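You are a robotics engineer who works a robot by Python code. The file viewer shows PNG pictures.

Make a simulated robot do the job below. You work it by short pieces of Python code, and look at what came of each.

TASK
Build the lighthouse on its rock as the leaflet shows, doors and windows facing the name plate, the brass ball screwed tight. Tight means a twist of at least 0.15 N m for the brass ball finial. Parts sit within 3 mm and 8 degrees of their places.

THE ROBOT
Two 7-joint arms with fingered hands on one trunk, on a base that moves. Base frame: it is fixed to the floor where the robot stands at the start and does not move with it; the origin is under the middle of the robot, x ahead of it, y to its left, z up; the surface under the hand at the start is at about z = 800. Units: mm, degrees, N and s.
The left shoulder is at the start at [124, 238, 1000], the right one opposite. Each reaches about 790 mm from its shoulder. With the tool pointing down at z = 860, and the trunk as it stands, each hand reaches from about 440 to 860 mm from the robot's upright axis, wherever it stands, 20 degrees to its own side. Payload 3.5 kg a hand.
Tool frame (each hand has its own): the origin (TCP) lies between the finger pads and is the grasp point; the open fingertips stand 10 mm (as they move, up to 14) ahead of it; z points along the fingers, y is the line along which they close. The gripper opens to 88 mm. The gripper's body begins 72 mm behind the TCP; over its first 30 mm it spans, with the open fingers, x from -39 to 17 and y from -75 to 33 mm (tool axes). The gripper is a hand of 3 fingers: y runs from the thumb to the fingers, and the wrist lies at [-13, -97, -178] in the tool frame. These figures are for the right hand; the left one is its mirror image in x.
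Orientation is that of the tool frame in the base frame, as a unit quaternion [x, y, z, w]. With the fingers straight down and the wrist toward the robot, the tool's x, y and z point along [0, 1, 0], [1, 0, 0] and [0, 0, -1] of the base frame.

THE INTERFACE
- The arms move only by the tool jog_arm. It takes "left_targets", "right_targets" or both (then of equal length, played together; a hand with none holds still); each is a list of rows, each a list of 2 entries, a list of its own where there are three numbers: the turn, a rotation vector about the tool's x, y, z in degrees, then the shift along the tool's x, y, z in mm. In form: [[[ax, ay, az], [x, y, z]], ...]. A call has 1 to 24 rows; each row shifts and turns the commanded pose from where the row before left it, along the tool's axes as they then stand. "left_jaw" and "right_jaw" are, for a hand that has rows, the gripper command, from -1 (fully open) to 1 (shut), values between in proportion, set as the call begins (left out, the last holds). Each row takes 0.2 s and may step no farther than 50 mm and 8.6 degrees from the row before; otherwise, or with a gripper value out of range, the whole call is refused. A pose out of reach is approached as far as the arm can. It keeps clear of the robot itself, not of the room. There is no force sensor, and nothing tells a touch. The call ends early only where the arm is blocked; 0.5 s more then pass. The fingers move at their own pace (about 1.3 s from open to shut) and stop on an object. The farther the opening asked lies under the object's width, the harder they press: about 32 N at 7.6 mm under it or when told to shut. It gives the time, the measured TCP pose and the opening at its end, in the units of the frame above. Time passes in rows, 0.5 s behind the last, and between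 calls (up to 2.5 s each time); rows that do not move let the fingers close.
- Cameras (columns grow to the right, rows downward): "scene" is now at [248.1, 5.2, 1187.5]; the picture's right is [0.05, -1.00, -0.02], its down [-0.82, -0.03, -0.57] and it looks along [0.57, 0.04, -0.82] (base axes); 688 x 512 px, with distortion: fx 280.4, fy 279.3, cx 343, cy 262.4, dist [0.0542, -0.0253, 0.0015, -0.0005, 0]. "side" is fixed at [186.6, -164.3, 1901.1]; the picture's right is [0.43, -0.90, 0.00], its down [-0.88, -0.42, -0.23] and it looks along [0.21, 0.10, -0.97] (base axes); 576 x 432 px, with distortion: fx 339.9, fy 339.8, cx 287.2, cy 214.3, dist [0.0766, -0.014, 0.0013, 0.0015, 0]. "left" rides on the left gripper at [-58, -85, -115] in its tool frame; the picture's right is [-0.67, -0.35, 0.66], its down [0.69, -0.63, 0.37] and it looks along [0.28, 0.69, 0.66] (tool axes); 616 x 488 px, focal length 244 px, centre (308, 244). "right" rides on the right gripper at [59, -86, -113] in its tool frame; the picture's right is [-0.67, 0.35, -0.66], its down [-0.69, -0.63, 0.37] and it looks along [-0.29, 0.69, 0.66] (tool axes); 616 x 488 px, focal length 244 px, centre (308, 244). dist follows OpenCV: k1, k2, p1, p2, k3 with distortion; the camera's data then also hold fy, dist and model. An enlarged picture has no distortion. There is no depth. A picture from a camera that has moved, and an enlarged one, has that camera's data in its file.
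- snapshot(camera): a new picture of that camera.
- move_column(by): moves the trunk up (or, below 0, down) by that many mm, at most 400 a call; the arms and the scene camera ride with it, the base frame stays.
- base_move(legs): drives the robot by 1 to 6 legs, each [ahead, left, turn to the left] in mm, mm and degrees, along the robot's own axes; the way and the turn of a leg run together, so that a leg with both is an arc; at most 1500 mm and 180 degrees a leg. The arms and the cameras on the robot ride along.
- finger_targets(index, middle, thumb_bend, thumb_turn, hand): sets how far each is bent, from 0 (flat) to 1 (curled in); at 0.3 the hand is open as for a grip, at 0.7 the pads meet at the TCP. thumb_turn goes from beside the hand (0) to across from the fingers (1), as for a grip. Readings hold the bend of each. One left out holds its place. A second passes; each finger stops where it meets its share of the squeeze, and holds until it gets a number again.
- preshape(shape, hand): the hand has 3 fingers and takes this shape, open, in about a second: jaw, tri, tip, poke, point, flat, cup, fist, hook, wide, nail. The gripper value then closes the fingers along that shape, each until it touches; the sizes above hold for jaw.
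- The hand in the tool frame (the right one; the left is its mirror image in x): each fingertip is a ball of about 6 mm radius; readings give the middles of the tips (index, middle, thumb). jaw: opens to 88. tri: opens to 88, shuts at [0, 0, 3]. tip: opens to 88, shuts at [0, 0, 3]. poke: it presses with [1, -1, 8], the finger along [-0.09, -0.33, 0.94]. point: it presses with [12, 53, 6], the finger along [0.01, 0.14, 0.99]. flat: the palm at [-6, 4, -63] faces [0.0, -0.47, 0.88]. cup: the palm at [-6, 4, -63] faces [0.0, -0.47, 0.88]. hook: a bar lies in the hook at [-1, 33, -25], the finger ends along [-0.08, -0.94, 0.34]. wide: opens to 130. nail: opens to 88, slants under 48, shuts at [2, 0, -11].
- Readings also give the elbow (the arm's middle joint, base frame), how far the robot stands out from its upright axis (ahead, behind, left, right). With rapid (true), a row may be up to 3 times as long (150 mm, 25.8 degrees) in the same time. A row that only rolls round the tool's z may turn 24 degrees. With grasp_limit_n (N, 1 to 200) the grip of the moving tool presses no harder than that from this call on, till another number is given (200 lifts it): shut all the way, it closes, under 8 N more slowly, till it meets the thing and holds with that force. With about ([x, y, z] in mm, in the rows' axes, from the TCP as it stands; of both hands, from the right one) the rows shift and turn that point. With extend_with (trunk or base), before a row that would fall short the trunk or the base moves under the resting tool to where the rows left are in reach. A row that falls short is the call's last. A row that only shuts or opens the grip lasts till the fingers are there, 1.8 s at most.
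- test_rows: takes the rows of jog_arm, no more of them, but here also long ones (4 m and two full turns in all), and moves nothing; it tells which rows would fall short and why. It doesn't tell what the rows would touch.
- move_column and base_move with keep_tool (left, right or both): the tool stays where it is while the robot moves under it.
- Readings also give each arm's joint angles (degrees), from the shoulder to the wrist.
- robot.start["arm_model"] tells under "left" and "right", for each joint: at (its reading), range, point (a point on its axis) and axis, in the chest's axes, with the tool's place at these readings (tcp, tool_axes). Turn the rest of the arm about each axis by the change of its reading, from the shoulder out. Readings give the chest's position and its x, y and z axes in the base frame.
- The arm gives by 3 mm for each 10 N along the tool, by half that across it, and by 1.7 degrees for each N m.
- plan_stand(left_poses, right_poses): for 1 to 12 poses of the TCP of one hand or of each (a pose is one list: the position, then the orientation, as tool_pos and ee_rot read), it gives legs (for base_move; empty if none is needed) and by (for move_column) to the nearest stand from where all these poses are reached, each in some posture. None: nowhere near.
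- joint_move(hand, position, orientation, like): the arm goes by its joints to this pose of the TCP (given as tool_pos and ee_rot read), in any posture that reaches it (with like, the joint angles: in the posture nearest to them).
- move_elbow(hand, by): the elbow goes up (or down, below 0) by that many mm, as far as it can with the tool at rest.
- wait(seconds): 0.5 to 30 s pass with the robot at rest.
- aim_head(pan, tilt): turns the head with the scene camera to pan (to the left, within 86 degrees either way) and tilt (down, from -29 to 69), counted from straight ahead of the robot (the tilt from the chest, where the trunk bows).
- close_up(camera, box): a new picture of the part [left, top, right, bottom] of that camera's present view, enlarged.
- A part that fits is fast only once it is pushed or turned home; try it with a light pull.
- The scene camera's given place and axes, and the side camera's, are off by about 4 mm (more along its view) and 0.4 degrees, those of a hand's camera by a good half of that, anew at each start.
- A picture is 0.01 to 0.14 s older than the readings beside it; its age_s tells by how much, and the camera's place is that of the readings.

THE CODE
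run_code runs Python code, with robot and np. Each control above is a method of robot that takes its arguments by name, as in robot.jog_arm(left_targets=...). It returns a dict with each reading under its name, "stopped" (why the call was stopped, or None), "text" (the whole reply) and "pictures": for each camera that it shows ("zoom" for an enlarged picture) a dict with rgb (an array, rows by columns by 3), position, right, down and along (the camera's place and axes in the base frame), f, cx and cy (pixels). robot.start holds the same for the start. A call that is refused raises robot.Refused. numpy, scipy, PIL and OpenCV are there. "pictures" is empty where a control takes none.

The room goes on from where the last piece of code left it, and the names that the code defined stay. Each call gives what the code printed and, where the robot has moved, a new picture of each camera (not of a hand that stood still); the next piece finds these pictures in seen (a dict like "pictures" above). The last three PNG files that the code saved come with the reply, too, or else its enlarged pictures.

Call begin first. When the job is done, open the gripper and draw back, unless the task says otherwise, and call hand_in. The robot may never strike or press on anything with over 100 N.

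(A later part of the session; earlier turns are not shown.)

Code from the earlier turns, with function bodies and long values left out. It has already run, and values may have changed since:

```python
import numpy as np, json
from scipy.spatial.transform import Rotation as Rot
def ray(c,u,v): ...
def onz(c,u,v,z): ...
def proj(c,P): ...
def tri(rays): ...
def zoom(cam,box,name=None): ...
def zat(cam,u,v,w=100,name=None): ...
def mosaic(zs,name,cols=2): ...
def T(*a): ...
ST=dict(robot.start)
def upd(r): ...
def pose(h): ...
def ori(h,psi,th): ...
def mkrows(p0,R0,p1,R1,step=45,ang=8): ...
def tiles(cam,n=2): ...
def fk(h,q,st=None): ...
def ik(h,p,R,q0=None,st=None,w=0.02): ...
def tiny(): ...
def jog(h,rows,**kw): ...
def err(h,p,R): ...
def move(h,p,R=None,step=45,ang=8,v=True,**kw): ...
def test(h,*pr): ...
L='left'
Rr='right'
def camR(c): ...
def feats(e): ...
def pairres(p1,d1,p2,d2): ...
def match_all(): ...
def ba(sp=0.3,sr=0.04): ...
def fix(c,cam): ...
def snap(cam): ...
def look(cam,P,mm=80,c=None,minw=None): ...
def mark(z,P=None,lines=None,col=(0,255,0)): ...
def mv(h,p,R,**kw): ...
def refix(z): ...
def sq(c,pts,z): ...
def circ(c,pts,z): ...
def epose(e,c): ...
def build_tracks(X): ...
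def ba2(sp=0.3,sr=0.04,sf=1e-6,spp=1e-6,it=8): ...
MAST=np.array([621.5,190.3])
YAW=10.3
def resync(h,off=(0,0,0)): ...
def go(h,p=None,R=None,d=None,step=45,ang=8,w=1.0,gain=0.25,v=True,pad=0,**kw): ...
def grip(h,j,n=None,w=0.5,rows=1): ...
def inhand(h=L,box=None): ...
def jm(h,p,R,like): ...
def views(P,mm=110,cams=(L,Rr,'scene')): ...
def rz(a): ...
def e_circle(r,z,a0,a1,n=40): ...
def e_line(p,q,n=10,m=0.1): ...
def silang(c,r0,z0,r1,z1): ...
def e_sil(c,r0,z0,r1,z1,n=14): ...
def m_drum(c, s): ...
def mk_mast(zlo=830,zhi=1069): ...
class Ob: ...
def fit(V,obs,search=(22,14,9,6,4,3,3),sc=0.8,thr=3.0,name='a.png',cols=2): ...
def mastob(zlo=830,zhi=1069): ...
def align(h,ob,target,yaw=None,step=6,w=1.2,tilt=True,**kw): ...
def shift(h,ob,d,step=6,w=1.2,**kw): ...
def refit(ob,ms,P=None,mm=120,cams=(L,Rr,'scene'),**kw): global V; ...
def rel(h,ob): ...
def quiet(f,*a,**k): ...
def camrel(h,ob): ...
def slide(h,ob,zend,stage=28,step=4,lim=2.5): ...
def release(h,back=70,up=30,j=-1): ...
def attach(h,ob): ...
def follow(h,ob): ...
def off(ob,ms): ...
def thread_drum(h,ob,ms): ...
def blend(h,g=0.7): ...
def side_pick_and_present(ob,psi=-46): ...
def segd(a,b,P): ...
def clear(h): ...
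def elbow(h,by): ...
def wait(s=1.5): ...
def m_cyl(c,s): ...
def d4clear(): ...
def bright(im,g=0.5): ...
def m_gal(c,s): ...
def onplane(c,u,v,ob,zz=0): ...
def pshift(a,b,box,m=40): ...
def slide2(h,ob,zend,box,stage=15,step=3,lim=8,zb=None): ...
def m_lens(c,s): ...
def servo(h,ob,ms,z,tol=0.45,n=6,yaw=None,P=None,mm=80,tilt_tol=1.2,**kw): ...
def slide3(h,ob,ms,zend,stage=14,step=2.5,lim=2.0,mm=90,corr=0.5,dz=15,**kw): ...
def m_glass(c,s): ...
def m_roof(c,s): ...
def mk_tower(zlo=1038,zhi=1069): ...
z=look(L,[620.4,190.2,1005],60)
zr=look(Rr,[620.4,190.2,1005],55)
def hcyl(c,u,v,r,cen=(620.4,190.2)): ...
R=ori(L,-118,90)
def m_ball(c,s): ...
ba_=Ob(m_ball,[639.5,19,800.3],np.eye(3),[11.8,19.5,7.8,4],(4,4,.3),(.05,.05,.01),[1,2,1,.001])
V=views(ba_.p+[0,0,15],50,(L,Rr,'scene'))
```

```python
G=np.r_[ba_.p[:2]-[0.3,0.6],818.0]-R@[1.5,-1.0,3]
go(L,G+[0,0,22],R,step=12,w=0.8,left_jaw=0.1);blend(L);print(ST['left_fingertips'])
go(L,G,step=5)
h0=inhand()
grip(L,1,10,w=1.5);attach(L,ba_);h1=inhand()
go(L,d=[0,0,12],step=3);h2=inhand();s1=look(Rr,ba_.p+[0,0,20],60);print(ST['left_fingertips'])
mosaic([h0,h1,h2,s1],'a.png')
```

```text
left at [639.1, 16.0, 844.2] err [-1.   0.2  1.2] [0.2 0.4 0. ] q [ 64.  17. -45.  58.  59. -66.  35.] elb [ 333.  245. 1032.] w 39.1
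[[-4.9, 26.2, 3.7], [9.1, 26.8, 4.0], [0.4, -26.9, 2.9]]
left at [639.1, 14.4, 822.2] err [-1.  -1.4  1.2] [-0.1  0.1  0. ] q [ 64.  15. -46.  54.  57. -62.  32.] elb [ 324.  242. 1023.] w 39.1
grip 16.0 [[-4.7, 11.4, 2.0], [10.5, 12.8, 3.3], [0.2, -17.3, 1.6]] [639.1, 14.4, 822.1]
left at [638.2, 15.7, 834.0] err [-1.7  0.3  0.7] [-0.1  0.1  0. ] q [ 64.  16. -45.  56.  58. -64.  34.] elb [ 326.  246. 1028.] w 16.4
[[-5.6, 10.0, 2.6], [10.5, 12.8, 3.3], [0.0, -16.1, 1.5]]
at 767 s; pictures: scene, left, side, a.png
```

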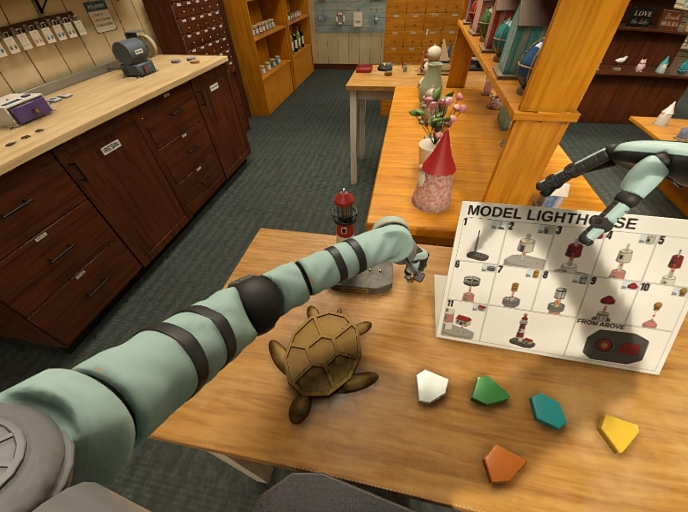

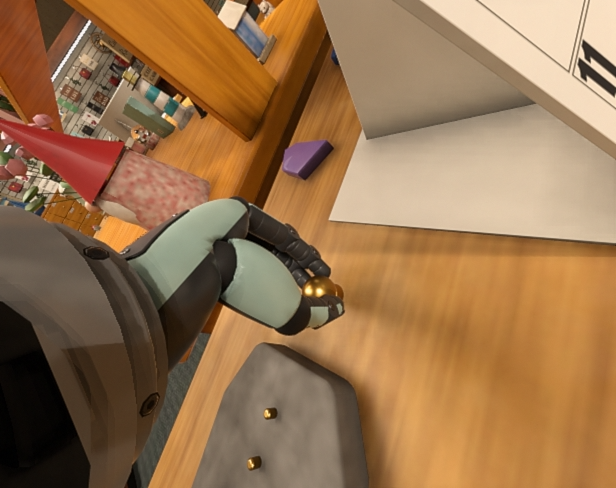

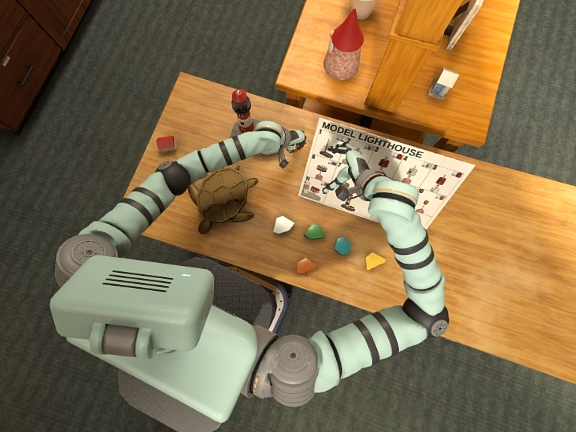

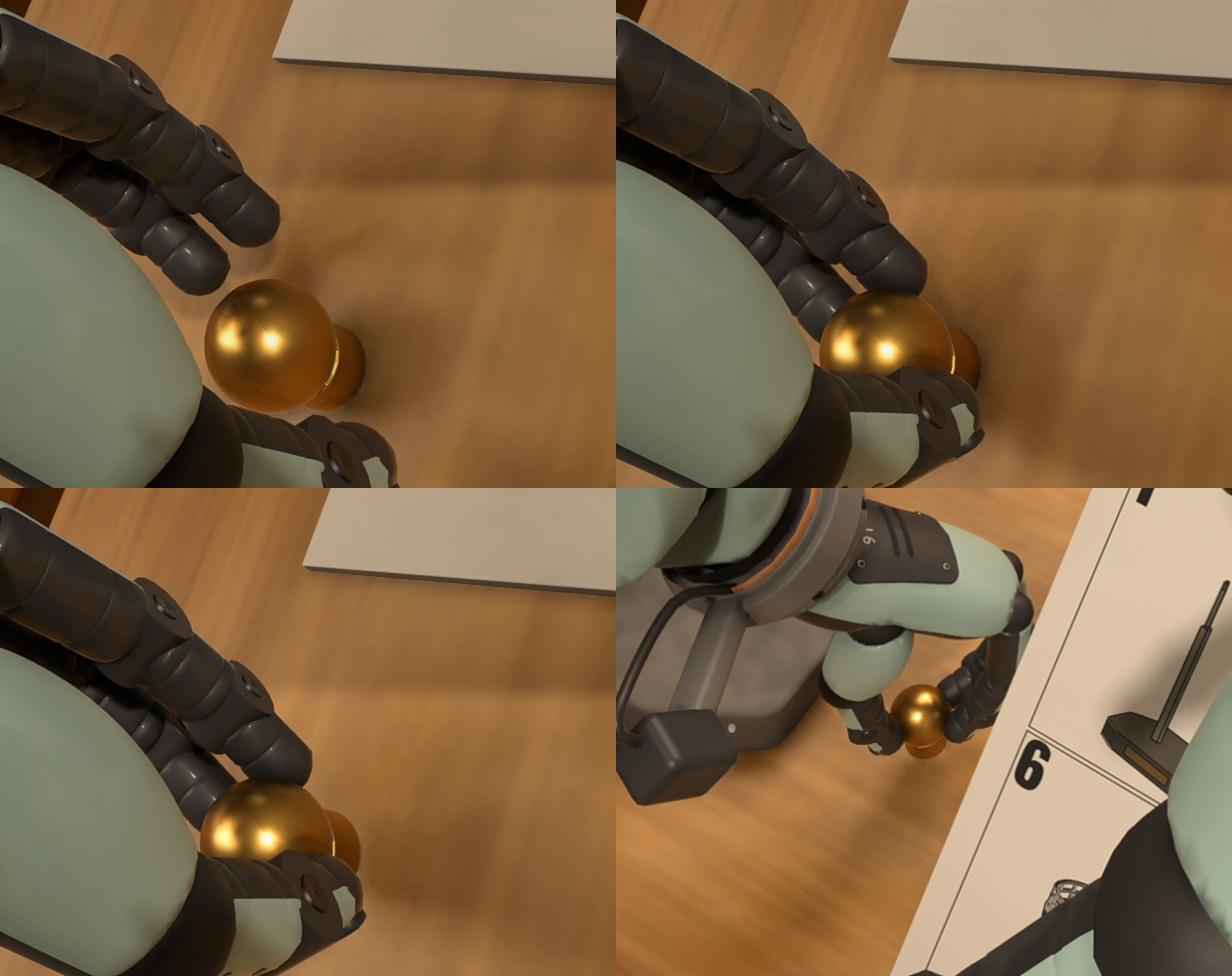

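```python
go(L,d=[0,0,45],step=15,w=0)
go(L,[550,60,950],step=25,w=0);clear(L)
R=ori(L,-115,90)
go(L,[510,130,1115],R,step=30,w=0);clear(L)
go(L,np.r_[620.4,190.2,1083]-R@ba_.hp,R,step=22,w=0.5)
go(Rr,[545,35,1075],ori(Rr,118,28),step=25,w=1.5);clear(Rr);blend(L)
follow(L,ba_);ba_.pr[:]=[3,3,3,8,8,.01,.1,.2,.1,.001]
def m_top(c,s):
    E=[(p+[0,0,1038.0],t) for p,t in m_roof(c,[21,8.1,8,22.15,3.45])[:-1]]
    a=np.arctan2(c[1],c[0]);E.append(e_circle(2.0,1069,a+1.8,a-1.8+2*np.pi,8));E+=e_sil(c,2.85,1061,2.85,1067,8);return E
ms=Ob(m_top,[620.4,190.2,0.5],rz(YAW),(),(1.5,1.5,0.6),(1e-4,1e-4,1e-3))
refit(ba_,ms,P=[620.4,190.2,1075],mm=85,search=(30,20,12,8,5,3,3),thr=2)
```

```text
left at [639.0, 16.2, 878.1] err [-0.9  0.8 -0.2] [-0.1  0.1  0. ] q [ 66.  18. -43.  62.  62. -72.  38.] elb [ 335.  255. 1043.] w 15.6
left at [548.5, 60.1, 948.1] err [-1.5  0.1 -1.9] [-0.1 -0.2  0.1] q [ 58.  33. -40. 100.  72. -96.  59.] elb [ 313.  342. 1038.] w 15.3
  to mast: forearm 172 hand 151 cam 225 leaflet corner 177 wrist [ 469.  117. 1126.]
left at [509.2, 131.6, 1112.7] err [-0.8  1.6 -2.3] [-0.1 -0.1 -0.2] q [  72.   52.  -32.  112.  104. -113.   75.] elb [ 311.  409. 1145.] w 14.1
  to mast: forearm 275 hand 160 cam 263 leaflet corner 228 wrist [ 427.  185. 1291.]
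left at [617.0, 187.4, 1102.1] err [-2.3  1.  -2.6] [-0.1 -0.1 -0.2] q [  72.   45.  -26.   84.   95. -106.   46.] elb [ 326.  380. 1132.] w 14.0
right at [543.9, 34.2, 1074.5] err [-1.1 -0.8 -0.5] [ 0.  -0.3  0.1] q [ 58.  24. -22.  84. 106. -75.  56.] elb [ 318. -302. 1023.] w 83.3
  to mast: forearm 360 hand 224 cam 299 leaflet corner 115 wrist [ 535. -156. 1146.]
ob 0 p [ 622.19  190.74 1082.43] tilt [-16.32  -4.51] yaw 2.1 shape [11.26 17.86  8.02  4.  ] sd [0.5  0.47 0.4  0.37 0.45 0.01]
ob 1 p [621.04 190.57   0.34] tilt [0. 0.] yaw 10.3 shape [] sd [0.49 0.46 0.39 0.   0.   0.  ]
inliers 0.76 cam [-0.2  0.1  0.6 -0.5  0.6 -0.5  0.2 -0.7  0.1]
offset to mast [1.16 0.17] top offset [-10.81  -3.13]
at 777 s; pictures: scene, right, left, side, a.png
```

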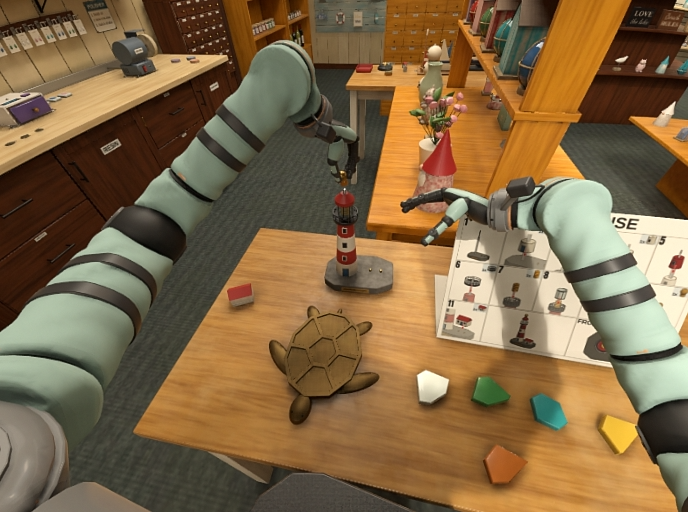

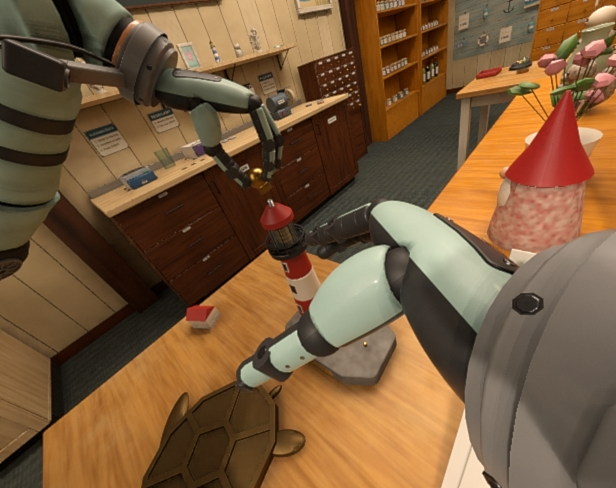

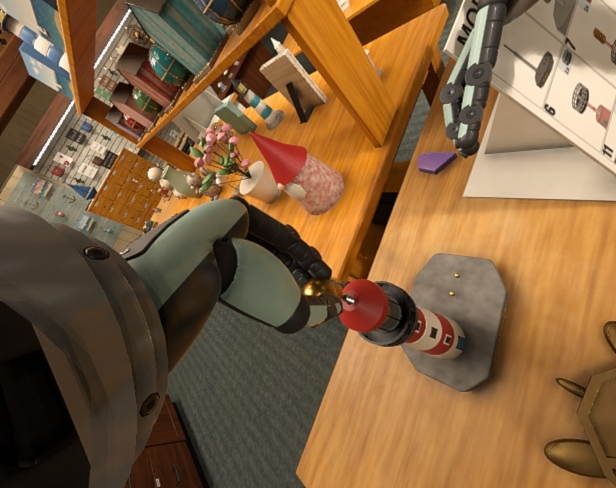

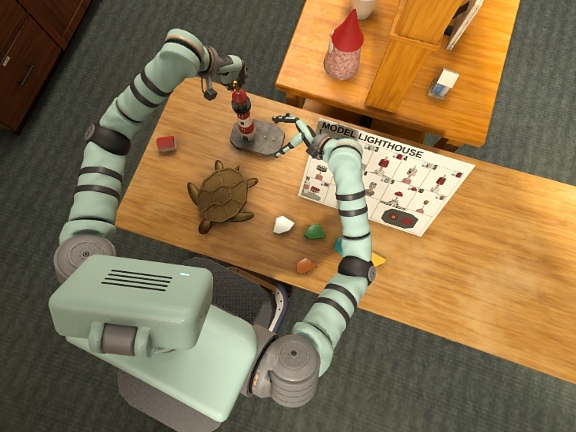

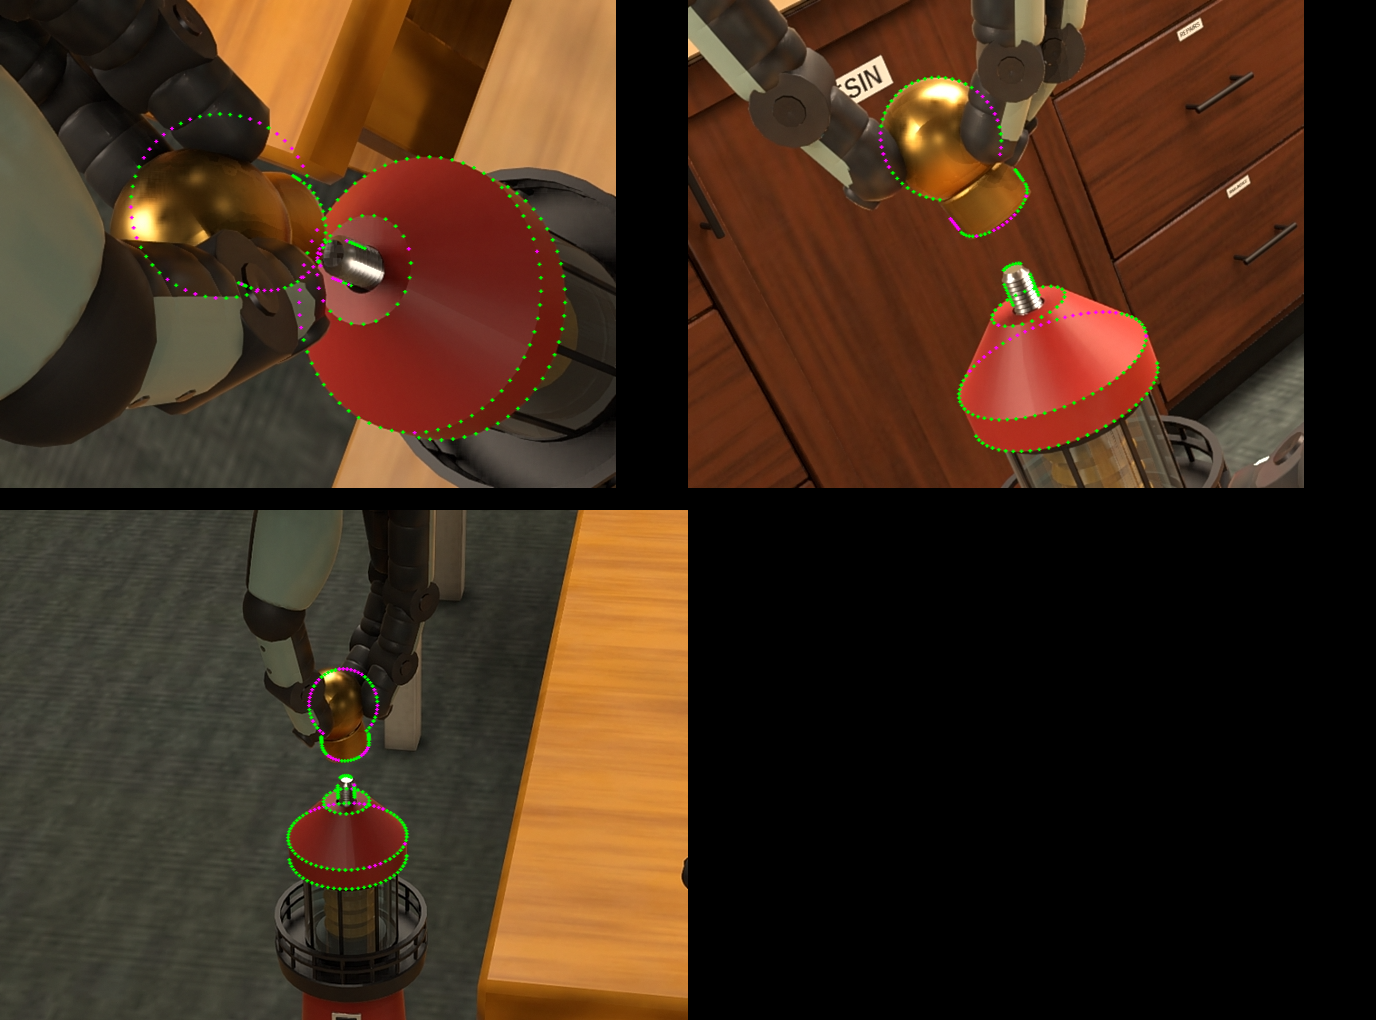

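```python
import inspect
print(pose(L), pose(Rr))
print(ba_.p, ba_.R)
```

```text
(array([ 617.1,  188.3, 1101.4]), array([[ 0.43,  0.9 ,  0.  ],
       [ 0.9 , -0.43, -0.  ],
       [-0.  ,  0.  , -1.  ]])) (array([ 543.9,   34.2, 1074.5]), array([[-0.23,  0.88, -0.41],
       [ 0.41,  0.47,  0.78],
       [ 0.88,  0.  , -0.47]]))
[ 622.19  190.74 1082.43] [[ 0.96 -0.06 -0.28]
 [ 0.04  1.   -0.08]
 [ 0.29  0.07  0.96]]
at 777 s; pictures: none, as the robot has not moved
```

```python
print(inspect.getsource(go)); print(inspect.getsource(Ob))
V=views([620,190,1090],110,(L,Rr,'scene'))
mosaic(V,'a.png',2);tiny()
print({k:ST[k] for k in ST if k.startswith('left')})
```

```text
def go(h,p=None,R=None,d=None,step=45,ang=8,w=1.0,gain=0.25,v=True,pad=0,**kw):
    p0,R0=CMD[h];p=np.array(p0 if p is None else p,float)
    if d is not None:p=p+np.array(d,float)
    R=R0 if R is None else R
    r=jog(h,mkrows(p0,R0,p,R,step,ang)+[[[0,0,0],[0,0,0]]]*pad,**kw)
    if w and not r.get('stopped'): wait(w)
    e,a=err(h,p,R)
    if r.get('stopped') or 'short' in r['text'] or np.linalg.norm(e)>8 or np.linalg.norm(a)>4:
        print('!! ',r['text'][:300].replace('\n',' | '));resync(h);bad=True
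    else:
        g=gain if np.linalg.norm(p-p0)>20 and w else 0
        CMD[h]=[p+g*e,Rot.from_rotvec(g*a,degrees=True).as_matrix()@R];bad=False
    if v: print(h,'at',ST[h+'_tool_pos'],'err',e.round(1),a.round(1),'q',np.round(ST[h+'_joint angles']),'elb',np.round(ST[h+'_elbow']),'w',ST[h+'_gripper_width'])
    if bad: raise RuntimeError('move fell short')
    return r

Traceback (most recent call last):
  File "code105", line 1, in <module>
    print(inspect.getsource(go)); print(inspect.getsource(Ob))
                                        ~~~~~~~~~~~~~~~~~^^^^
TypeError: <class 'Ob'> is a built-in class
at 777 s; pictures: none, as the robot has not moved
```

```python
V=views([620,190,1090],110,(L,Rr,'scene'))
mosaic(V,'a.png',2);tiny()
print({k:ST[k] for k in ST if k.startswith('left')})
```

```text
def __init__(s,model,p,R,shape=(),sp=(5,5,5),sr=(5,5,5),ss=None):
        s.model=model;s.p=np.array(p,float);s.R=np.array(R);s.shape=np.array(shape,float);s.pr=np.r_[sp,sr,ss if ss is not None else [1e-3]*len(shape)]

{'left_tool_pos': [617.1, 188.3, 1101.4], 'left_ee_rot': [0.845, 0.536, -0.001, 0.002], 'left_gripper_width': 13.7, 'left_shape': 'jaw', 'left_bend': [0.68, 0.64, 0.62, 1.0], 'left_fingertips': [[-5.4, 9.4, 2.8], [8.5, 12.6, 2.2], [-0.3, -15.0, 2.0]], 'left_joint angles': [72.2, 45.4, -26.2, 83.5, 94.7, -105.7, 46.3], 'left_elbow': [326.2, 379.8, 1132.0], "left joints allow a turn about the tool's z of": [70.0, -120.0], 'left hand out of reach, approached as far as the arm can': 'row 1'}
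at 777 s; pictures: a.png, t.png
```

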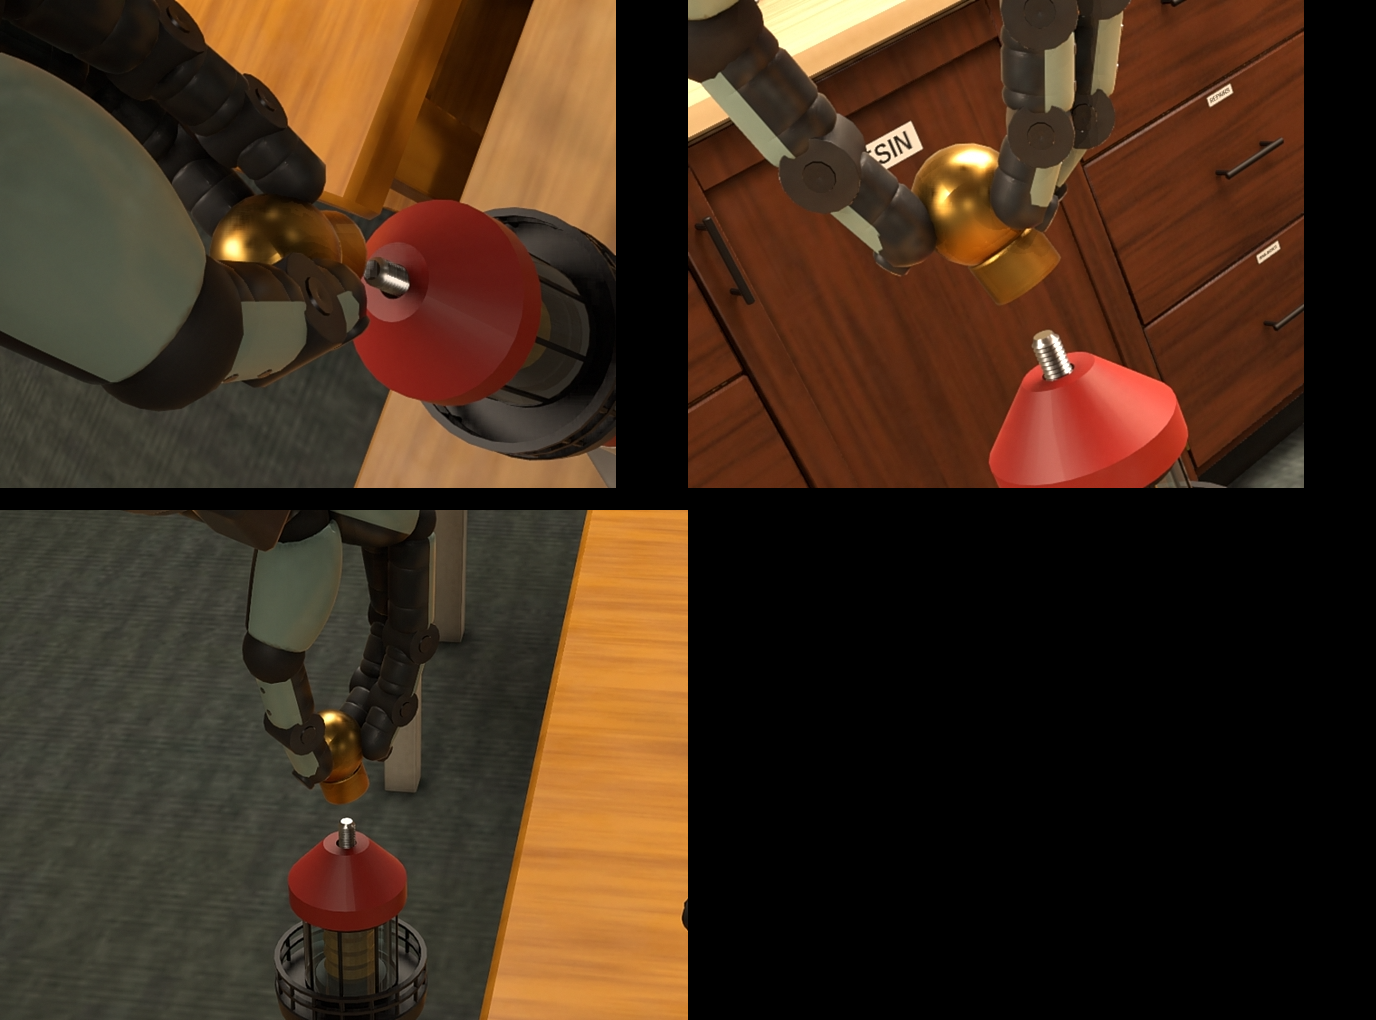

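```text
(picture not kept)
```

```python
V=views([620,190,1085],70,(L,Rr,'scene'))
print(ba_.pr,ms.p,ms.pr)
fit(V[1:],[ba_,ms],search=(22,14,9,6,3,3),thr=2,name=None)
fit(V,[ba_,ms],search=(14,9,6,3,3),thr=2);tiny()
p,R=pose(L);print('centre in tool',R.T@(ba_.p+ba_.R[:,2]*17.9-p),'axis in tool',R.T@ba_.R[:,2])
```

```text
[3.   3.   3.   8.   8.   0.01 0.1  0.2  0.1  0.  ] [621.04 190.57   0.34] [1.5 1.5 0.6 0.  0.  0. ]
ob 0 p [ 622.98  191.54 1082.35] tilt [-17.07  -4.  ] yaw 2.3 shape [11.3  17.86  7.96  4.  ] sd [0.65 0.61 0.46 1.16 0.64 0.01]
ob 1 p [621.29 190.66   0.43] tilt [0. 0.] yaw 10.3 shape [] sd [0.63 0.59 0.44 0.   0.   0.  ]
inliers 0.78 cam [-0.3  0.6 -0.3  0.2 -0.7  0.2]
ob 0 p [ 622.75  190.79 1082.01] tilt [-15.87  -0.47] yaw 3.4 shape [11.32 17.81  7.98  4.  ] sd [0.5  0.47 0.4  0.47 0.43 0.01]
ob 1 p [621.36 190.68   0.29] tilt [-0.  0.] yaw 10.3 shape [] sd [0.49 0.47 0.39 0.   0.   0.  ]
inliers 0.72 cam [ 0.1  0.2  0.6 -0.3  0.6 -0.5  0.2 -0.7  0.1]
centre in tool [ 2.42 -0.38  2.18] axis in tool [-0.13 -0.24 -0.96]
at 777 s; pictures: a.png, t.png
```

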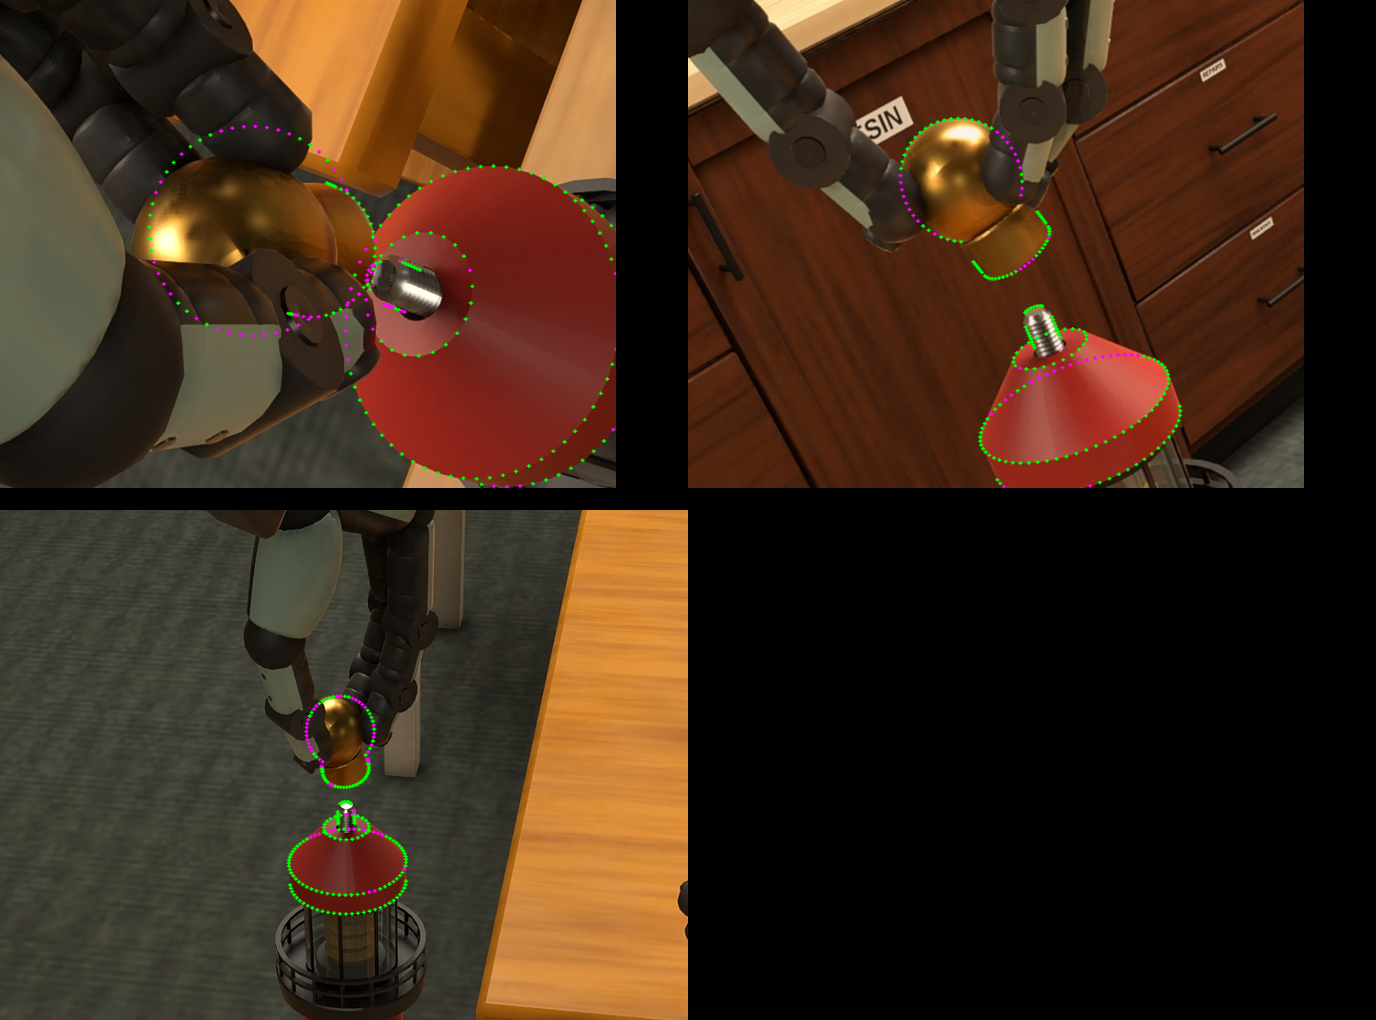

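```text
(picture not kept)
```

```python
attach(L,ba_)
def upright_pose(ob,psi,pos):
    # hand pose with the held object upright at pos, hand heading psi
    a=ob.hR[:,2];R0=ori(L,psi,90);zz=R0@a;ax=np.cross(zz,[0,0,1]);dR=Rot.from_rotvec(ax/max(np.linalg.norm(ax),1e-9)*np.arccos(np.clip(zz[2],-1,1))).as_matrix()
    R=dR@R0;return np.array(pos)-R@ob.hp,R
for seq in [(-115,-90,-60,-40,-20,0),(-115,-140,-160,-180,-200)]:
    test(L,*[upright_pose(ba_,ps,[621.3,190.7,1078]) for ps in seq])
print(robot.start['arm_model']['left'])
```

```text
every row is in reach
left fingertips at the last pose, as now bent (base frame): [[629.0, 198.0, 1096.0], [615.0, 202.0, 1093.0], [623.0, 175.0, 1102.0]]
left hand would fall short: row 4, 5 (row 4: the arm is stretched; short by 2.0 mm and 7.0 degrees; no clear posture reaches the last pose from here; it does with the base 100.0 mm ahead and 0.0 to the left; it does with the tool turned by [13.0, -26.0, -8.0] degrees about the base axes; with extend_with the robot looks for a place from which the rows are in reach)
left fingertips at the last pose, as now bent (base frame): [[611.0, 184.0, 1096.0], [623.0, 176.0, 1093.0], [624.0, 204.0, 1103.0]]
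{'at': [55.74, 126.94, -10.56, 123.29, 131.13, -76.56, 62.28], 'range': [[-66.0, 170.0], [-23.0, 147.0], [-147.0, 147.0], [2.0, 144.0], [-164.0, 164.0], [-164.0, 164.0], [-172.0, 172.0]], 'point': [[35.7, 172.4, 0.3], [52.1, 237.2, 8.8], [26.7, 313.3, 50.3], [-12.5, 486.5, 167.4], [58.8, 450.5, 220.4], [201.5, 335.8, 285.9], [247.3, 335.9, 255.5]], 'axis': [[0.0014, -0.9552, -0.2961], [0.56, -0.2446, 0.7916], [0.2812, -0.8426, -0.4593], [0.6635, 0.5165, -0.5413], [-0.7339, 0.59, -0.3366], [-0.8399, -0.4039, -0.3626], [-0.8333, -0.0018, 0.5528]], 'slides': [False, False, False, False, False, False, False], 'tcp': [352.1, 323.5, 150.4], 'tool_axes': [[-0.0016, 1.0, 0.0009], [0.943, 0.0012, 0.3328], [0.3328, 0.0014, -0.943]]}
at 777 s; pictures: scene, side
```

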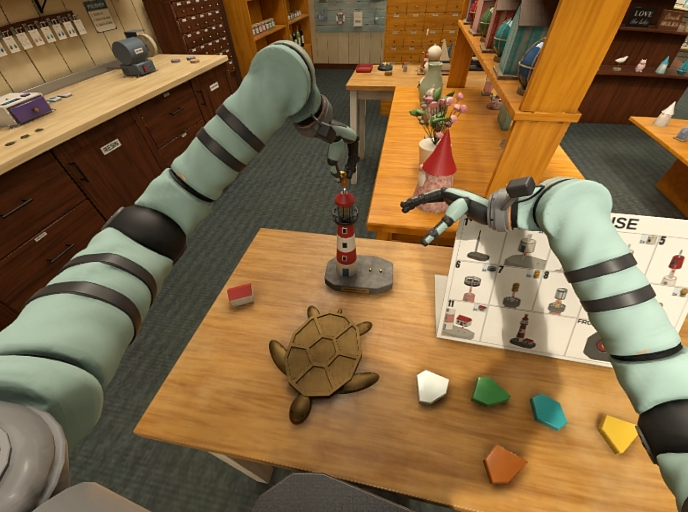

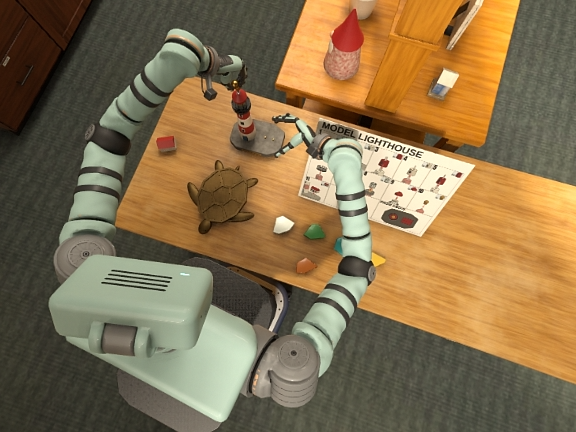

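```python
for ps in (-115,-90,-65,-40,-20):
    p,R=upright_pose(ba_,ps,[621.3,190.7,1083]);go(L,p,R,step=10,ang=5,w=0.3 if ps!=-20 else 1.2,gain=0)
follow(L,ba_);clear(L)
refit(ba_,ms,P=[621,190,1085],mm=70,search=(22,14,9,6,3,3),thr=2);tiny()
p,R=pose(L);print('centre in tool',R.T@(ba_.p+ba_.R[:,2]*17.9-p),'axis in tool',R.T@ba_.R[:,2],ST['left_fingertips'])
```

```text
left at [620.5, 187.3, 1106.4] err [-0.8 -1.1  3.2] [-0.1 -0.5  0.2] q [  82.   41.  -31.   63.  109. -118.   48.] elb [ 350.  343. 1168.] w 14.2
left at [622.4, 189.1, 1104.7] err [0.2 0.5 1.5] [-0.  -0.1 -0.2] q [  83.   44.  -37.   70.  104. -116.   75.] elb [ 343.  354. 1178.] w 14.9
left at [622.8, 189.4, 1105.4] err [-0.2  0.2  2.2] [ 0.2 -0.2  0.1] q [  86.   46.  -45.   74.  104. -120.  106.] elb [ 342.  360. 1190.] w 14.9
left at [623.5, 190.0, 1105.9] err [-0.  -0.1  2.7] [-0.1 -0.1  0.3] q [  90.   46.  -53.   72.  109. -129.  138.] elb [ 346.  345. 1211.] w 14.9
left at [623.4, 189.9, 1105.5] err [-0.2 -1.   2.3] [-0.  -0.3 -0.1] q [  96.   44.  -62.   68.  118. -135.  161.] elb [ 350.  331. 1229.] w 14.9
  to mast: forearm 211 hand 73 cam 164 leaflet corner 237 wrist [ 570.  155. 1298.]
ob 0 p [ 622.31  190.17 1081.66] tilt [-4.23  5.75] yaw 98.3 shape [11.29 17.66  7.92  4.  ] sd [0.5  0.49 0.4  0.64 0.54 0.01]
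ob 1 p [620.73 190.98   0.41] tilt [-0.  0.] yaw 10.3 shape [] sd [0.49 0.47 0.39 0.   0.   0.  ]
inliers 0.68 cam [ 1.1 -0.4  0.2 -0.9  0.6 -0.2 -0.  -0.3  0.1]
offset to mast [ 1.59 -0.81] top offset [-1.51  3.4 ]
centre in tool [3.74 2.51 5.17] axis in tool [-0.03 -0.18 -0.98] [[-5.4, 9.4, 2.8], [9.7, 12.9, 3.9], [0.4, -15.1, 2.1]]
at 788 s; pictures: scene, left, side, a.png, t.png
```

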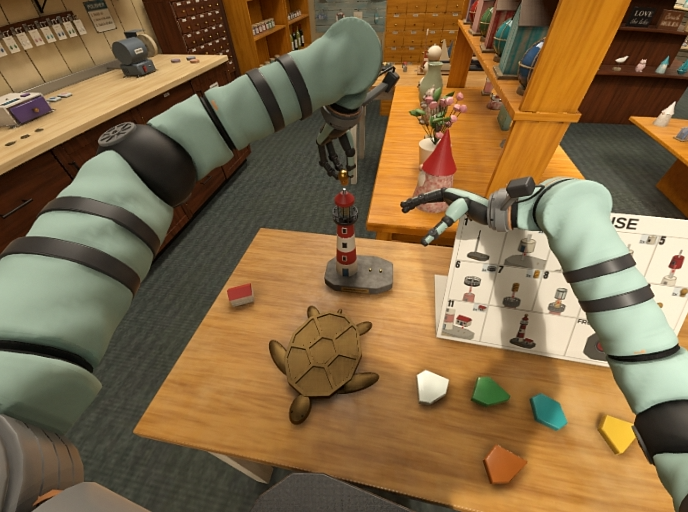

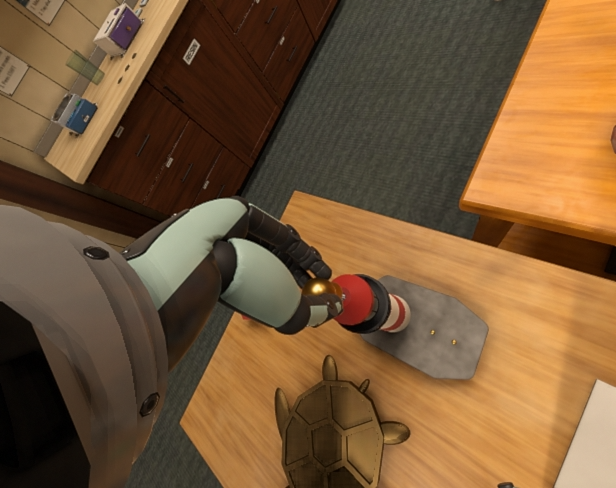

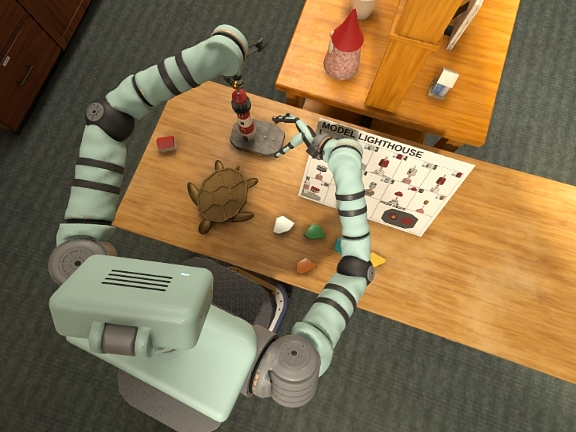

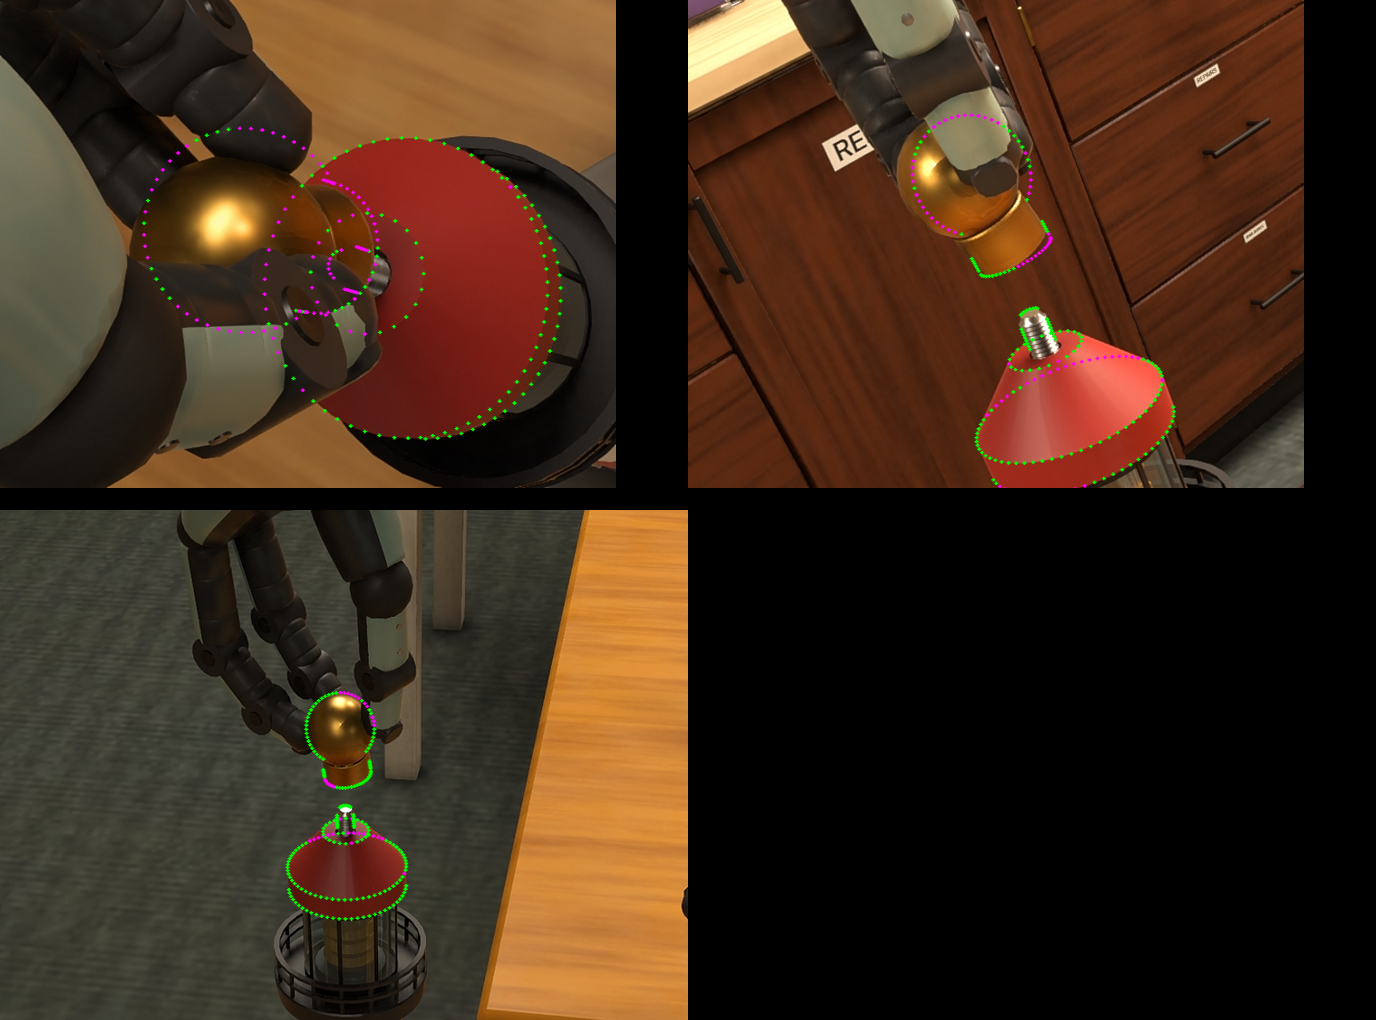

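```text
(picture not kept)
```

```python
c=T((V[0],232,258),(V[1],270,180),(V[2],341,218));print(c)
print([proj(v,np.array(c if np.ndim(c)==1 else c[0])) for v in V])
```

```text
(array([ 617.64,  190.56, 1100.92]), array([0.8, 1. , 0.4]))
[array([237.76, 253.22]), array([264.91, 179.  ]), array([341.71, 218.99])]
at 788 s; pictures: none, as the robot has not moved
```

```python
def setball(ob,cen,bot):
    a=np.array(cen)-np.array(bot);a/=np.linalg.norm(a);ax=np.cross([0,0,1],a);ob.R=Rot.from_rotvec(ax/np.linalg.norm(ax)*np.arccos(a[2])).as_matrix();ob.p=np.array(cen)-17.9*a
ba_.shape=np.array([11.2,17.9,8,4.]);ba_.pr[6:]=[0.05,0.05,0.05,0.001]
setball(ba_,[617.6,190.6,1100.3],[622.0,190.2,1082.2])
fit(V,[ba_,ms],search=(9,7,5,3,3),thr=2);tiny()
p,R=pose(L);print('centre in tool',R.T@(ba_.p+ba_.R[:,2]*17.9-p),'axis in tool',R.T@ba_.R[:,2],ST['left_fingertips'])
```

```text
ob 0 p [ 622.14  189.82 1083.23] tilt [-14.7    3.86] yaw 0.8 shape [11.19 17.91  7.98  4.  ] sd [0.5  0.48 0.39 0.44 0.39 0.01]
ob 1 p [620.64 191.04   0.42] tilt [-0.  0.] yaw 10.3 shape [] sd [0.49 0.47 0.39 0.   0.   0.  ]
inliers 0.75 cam [ 1.  -0.3  0.2 -1.   0.5 -0.1  0.1 -0.1 -0. ]
centre in tool [6.52 0.2  4.26] axis in tool [ 0.13 -0.26 -0.96] [[-5.4, 9.4, 2.8], [9.7, 12.9, 3.9], [0.4, -15.1, 2.1]]
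at 788 s; pictures: a.png, t.png
```

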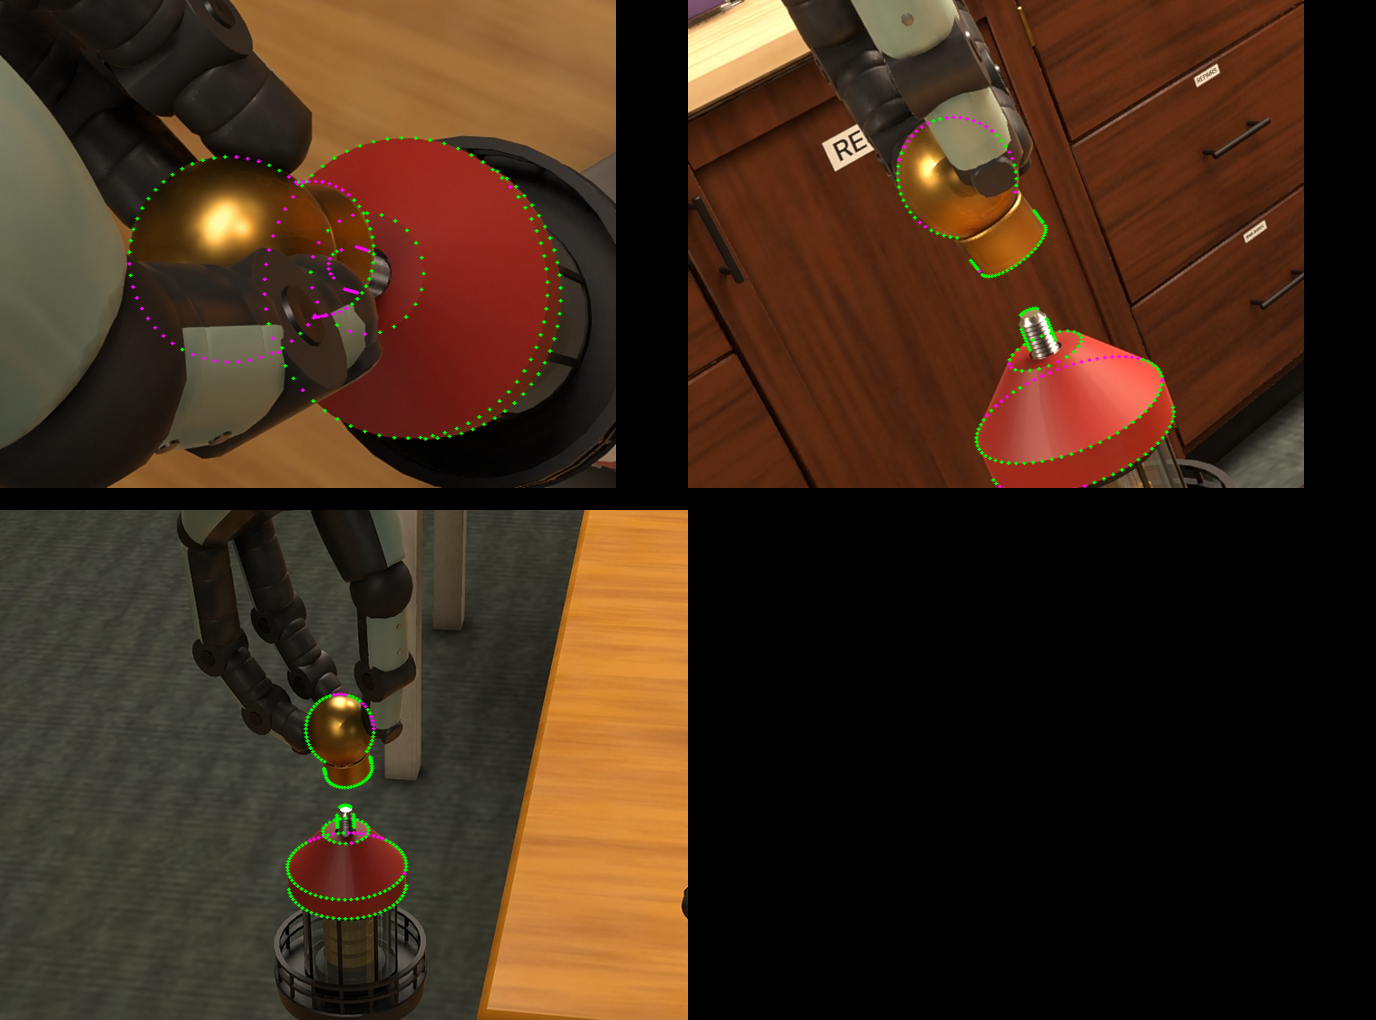

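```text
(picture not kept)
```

```python
attach(L,ba_)
seq=[upright_pose(ba_,-50,[610,230,1090]),upright_pose(ba_,-90,[565,335,1040]),upright_pose(ba_,-90,[562,340,900]),upright_pose(ba_,-90,[562,340,812])]
test(L,*seq)
```

```text
every row is in reach
left fingertips at the last pose, as now bent (base frame): [[570.0, 329.0, 827.0], [574.0, 344.0, 828.0], [547.0, 333.0, 835.0]]
at 788 s; pictures: scene, side
```

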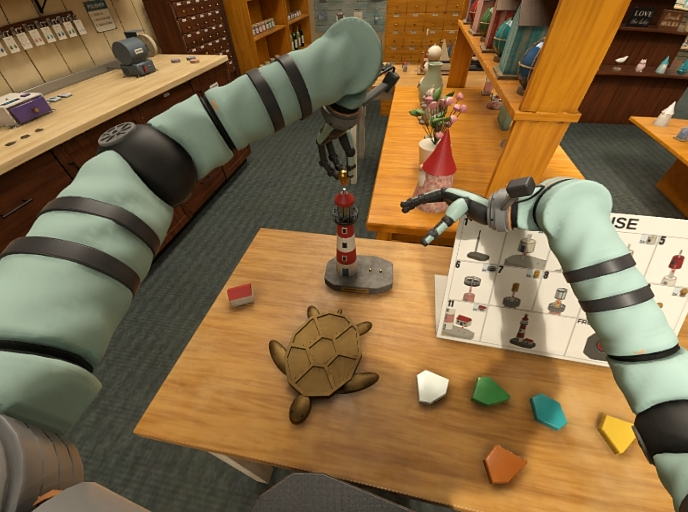

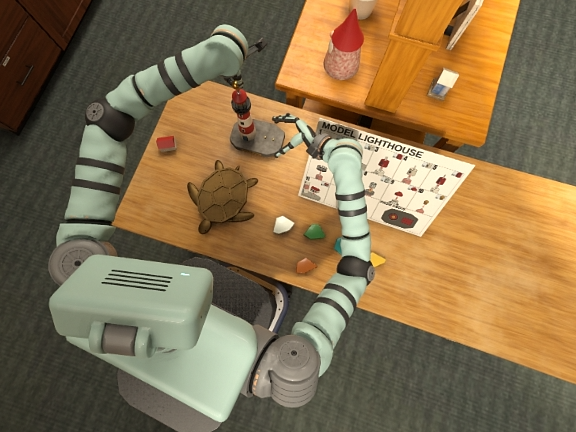

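```python
for i,(p,R) in enumerate(seq):
    go(L,p,R,step=22,ang=6,w=0.0 if i<3 else 1.0,gain=0)
follow(L,ba_);clear(L)
V=views(ba_.p+[0,0,10],70,(L,'scene'))
fit(V,[ba_],search=(9,7,5,3,3),thr=2);tiny()
p,R=pose(L);print('centre in tool',R.T@(ba_.p+ba_.R[:,2]*17.9-p),'axis in tool',R.T@ba_.R[:,2],ST['left_fingertips'],ST['left_bend'])
```

```text
left at [615.4, 224.6, 1113.1] err [ 0.3 -0.5  1.9] [ 0.3 -0.   0.1] q [  94.   43.  -54.   62.  116. -142.  123.] elb [ 350.  328. 1221.] w 14.9
left at [564.7, 329.6, 1062.8] err [-1.1  1.6  1.6] [0.2 0.  0.1] q [  67.   59.  -30.   87.  104. -125.   71.] elb [ 285.  442. 1146.] w 14.9
left at [563.5, 332.5, 921.6] err [ 0.7 -0.5  0.4] [ 0.1 -0.   0.1] q [  50.   54.  -30.   88.   83. -107.   61.] elb [ 261.  439. 1064.] w 15.0
left at [563.5, 332.9, 834.7] err [ 0.7 -0.1  1.5] [ 0.1 -0.1  0.2] q [ 44.  48. -32.  82.  70. -93.  53.] elb [ 246.  427. 1027.] w 13.7
  to mast: forearm 167 hand 148 cam 130 leaflet corner 385 wrist [ 517.  320. 1032.]
ob 0 p [562.13 341.08 812.87] tilt [-0.8  -1.76] yaw -71.3 shape [11.21 17.91  7.98  4.  ] sd [0.81 0.77 1.19 0.85 0.87 0.01]
inliers 0.53 cam [-0.3  0.1 -0.1  0.4 -0.2  0.1]
centre in tool [ 7.   -0.36  5.21] axis in tool [ 0.1  -0.28 -0.96] [[-5.0, 8.8, 3.0], [9.3, 12.7, 3.4], [-1.5, -14.6, 1.6]] [0.68, 0.64, 0.62, 1.0]
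at 796 s; pictures: scene, left, side, a.png, t.png
```

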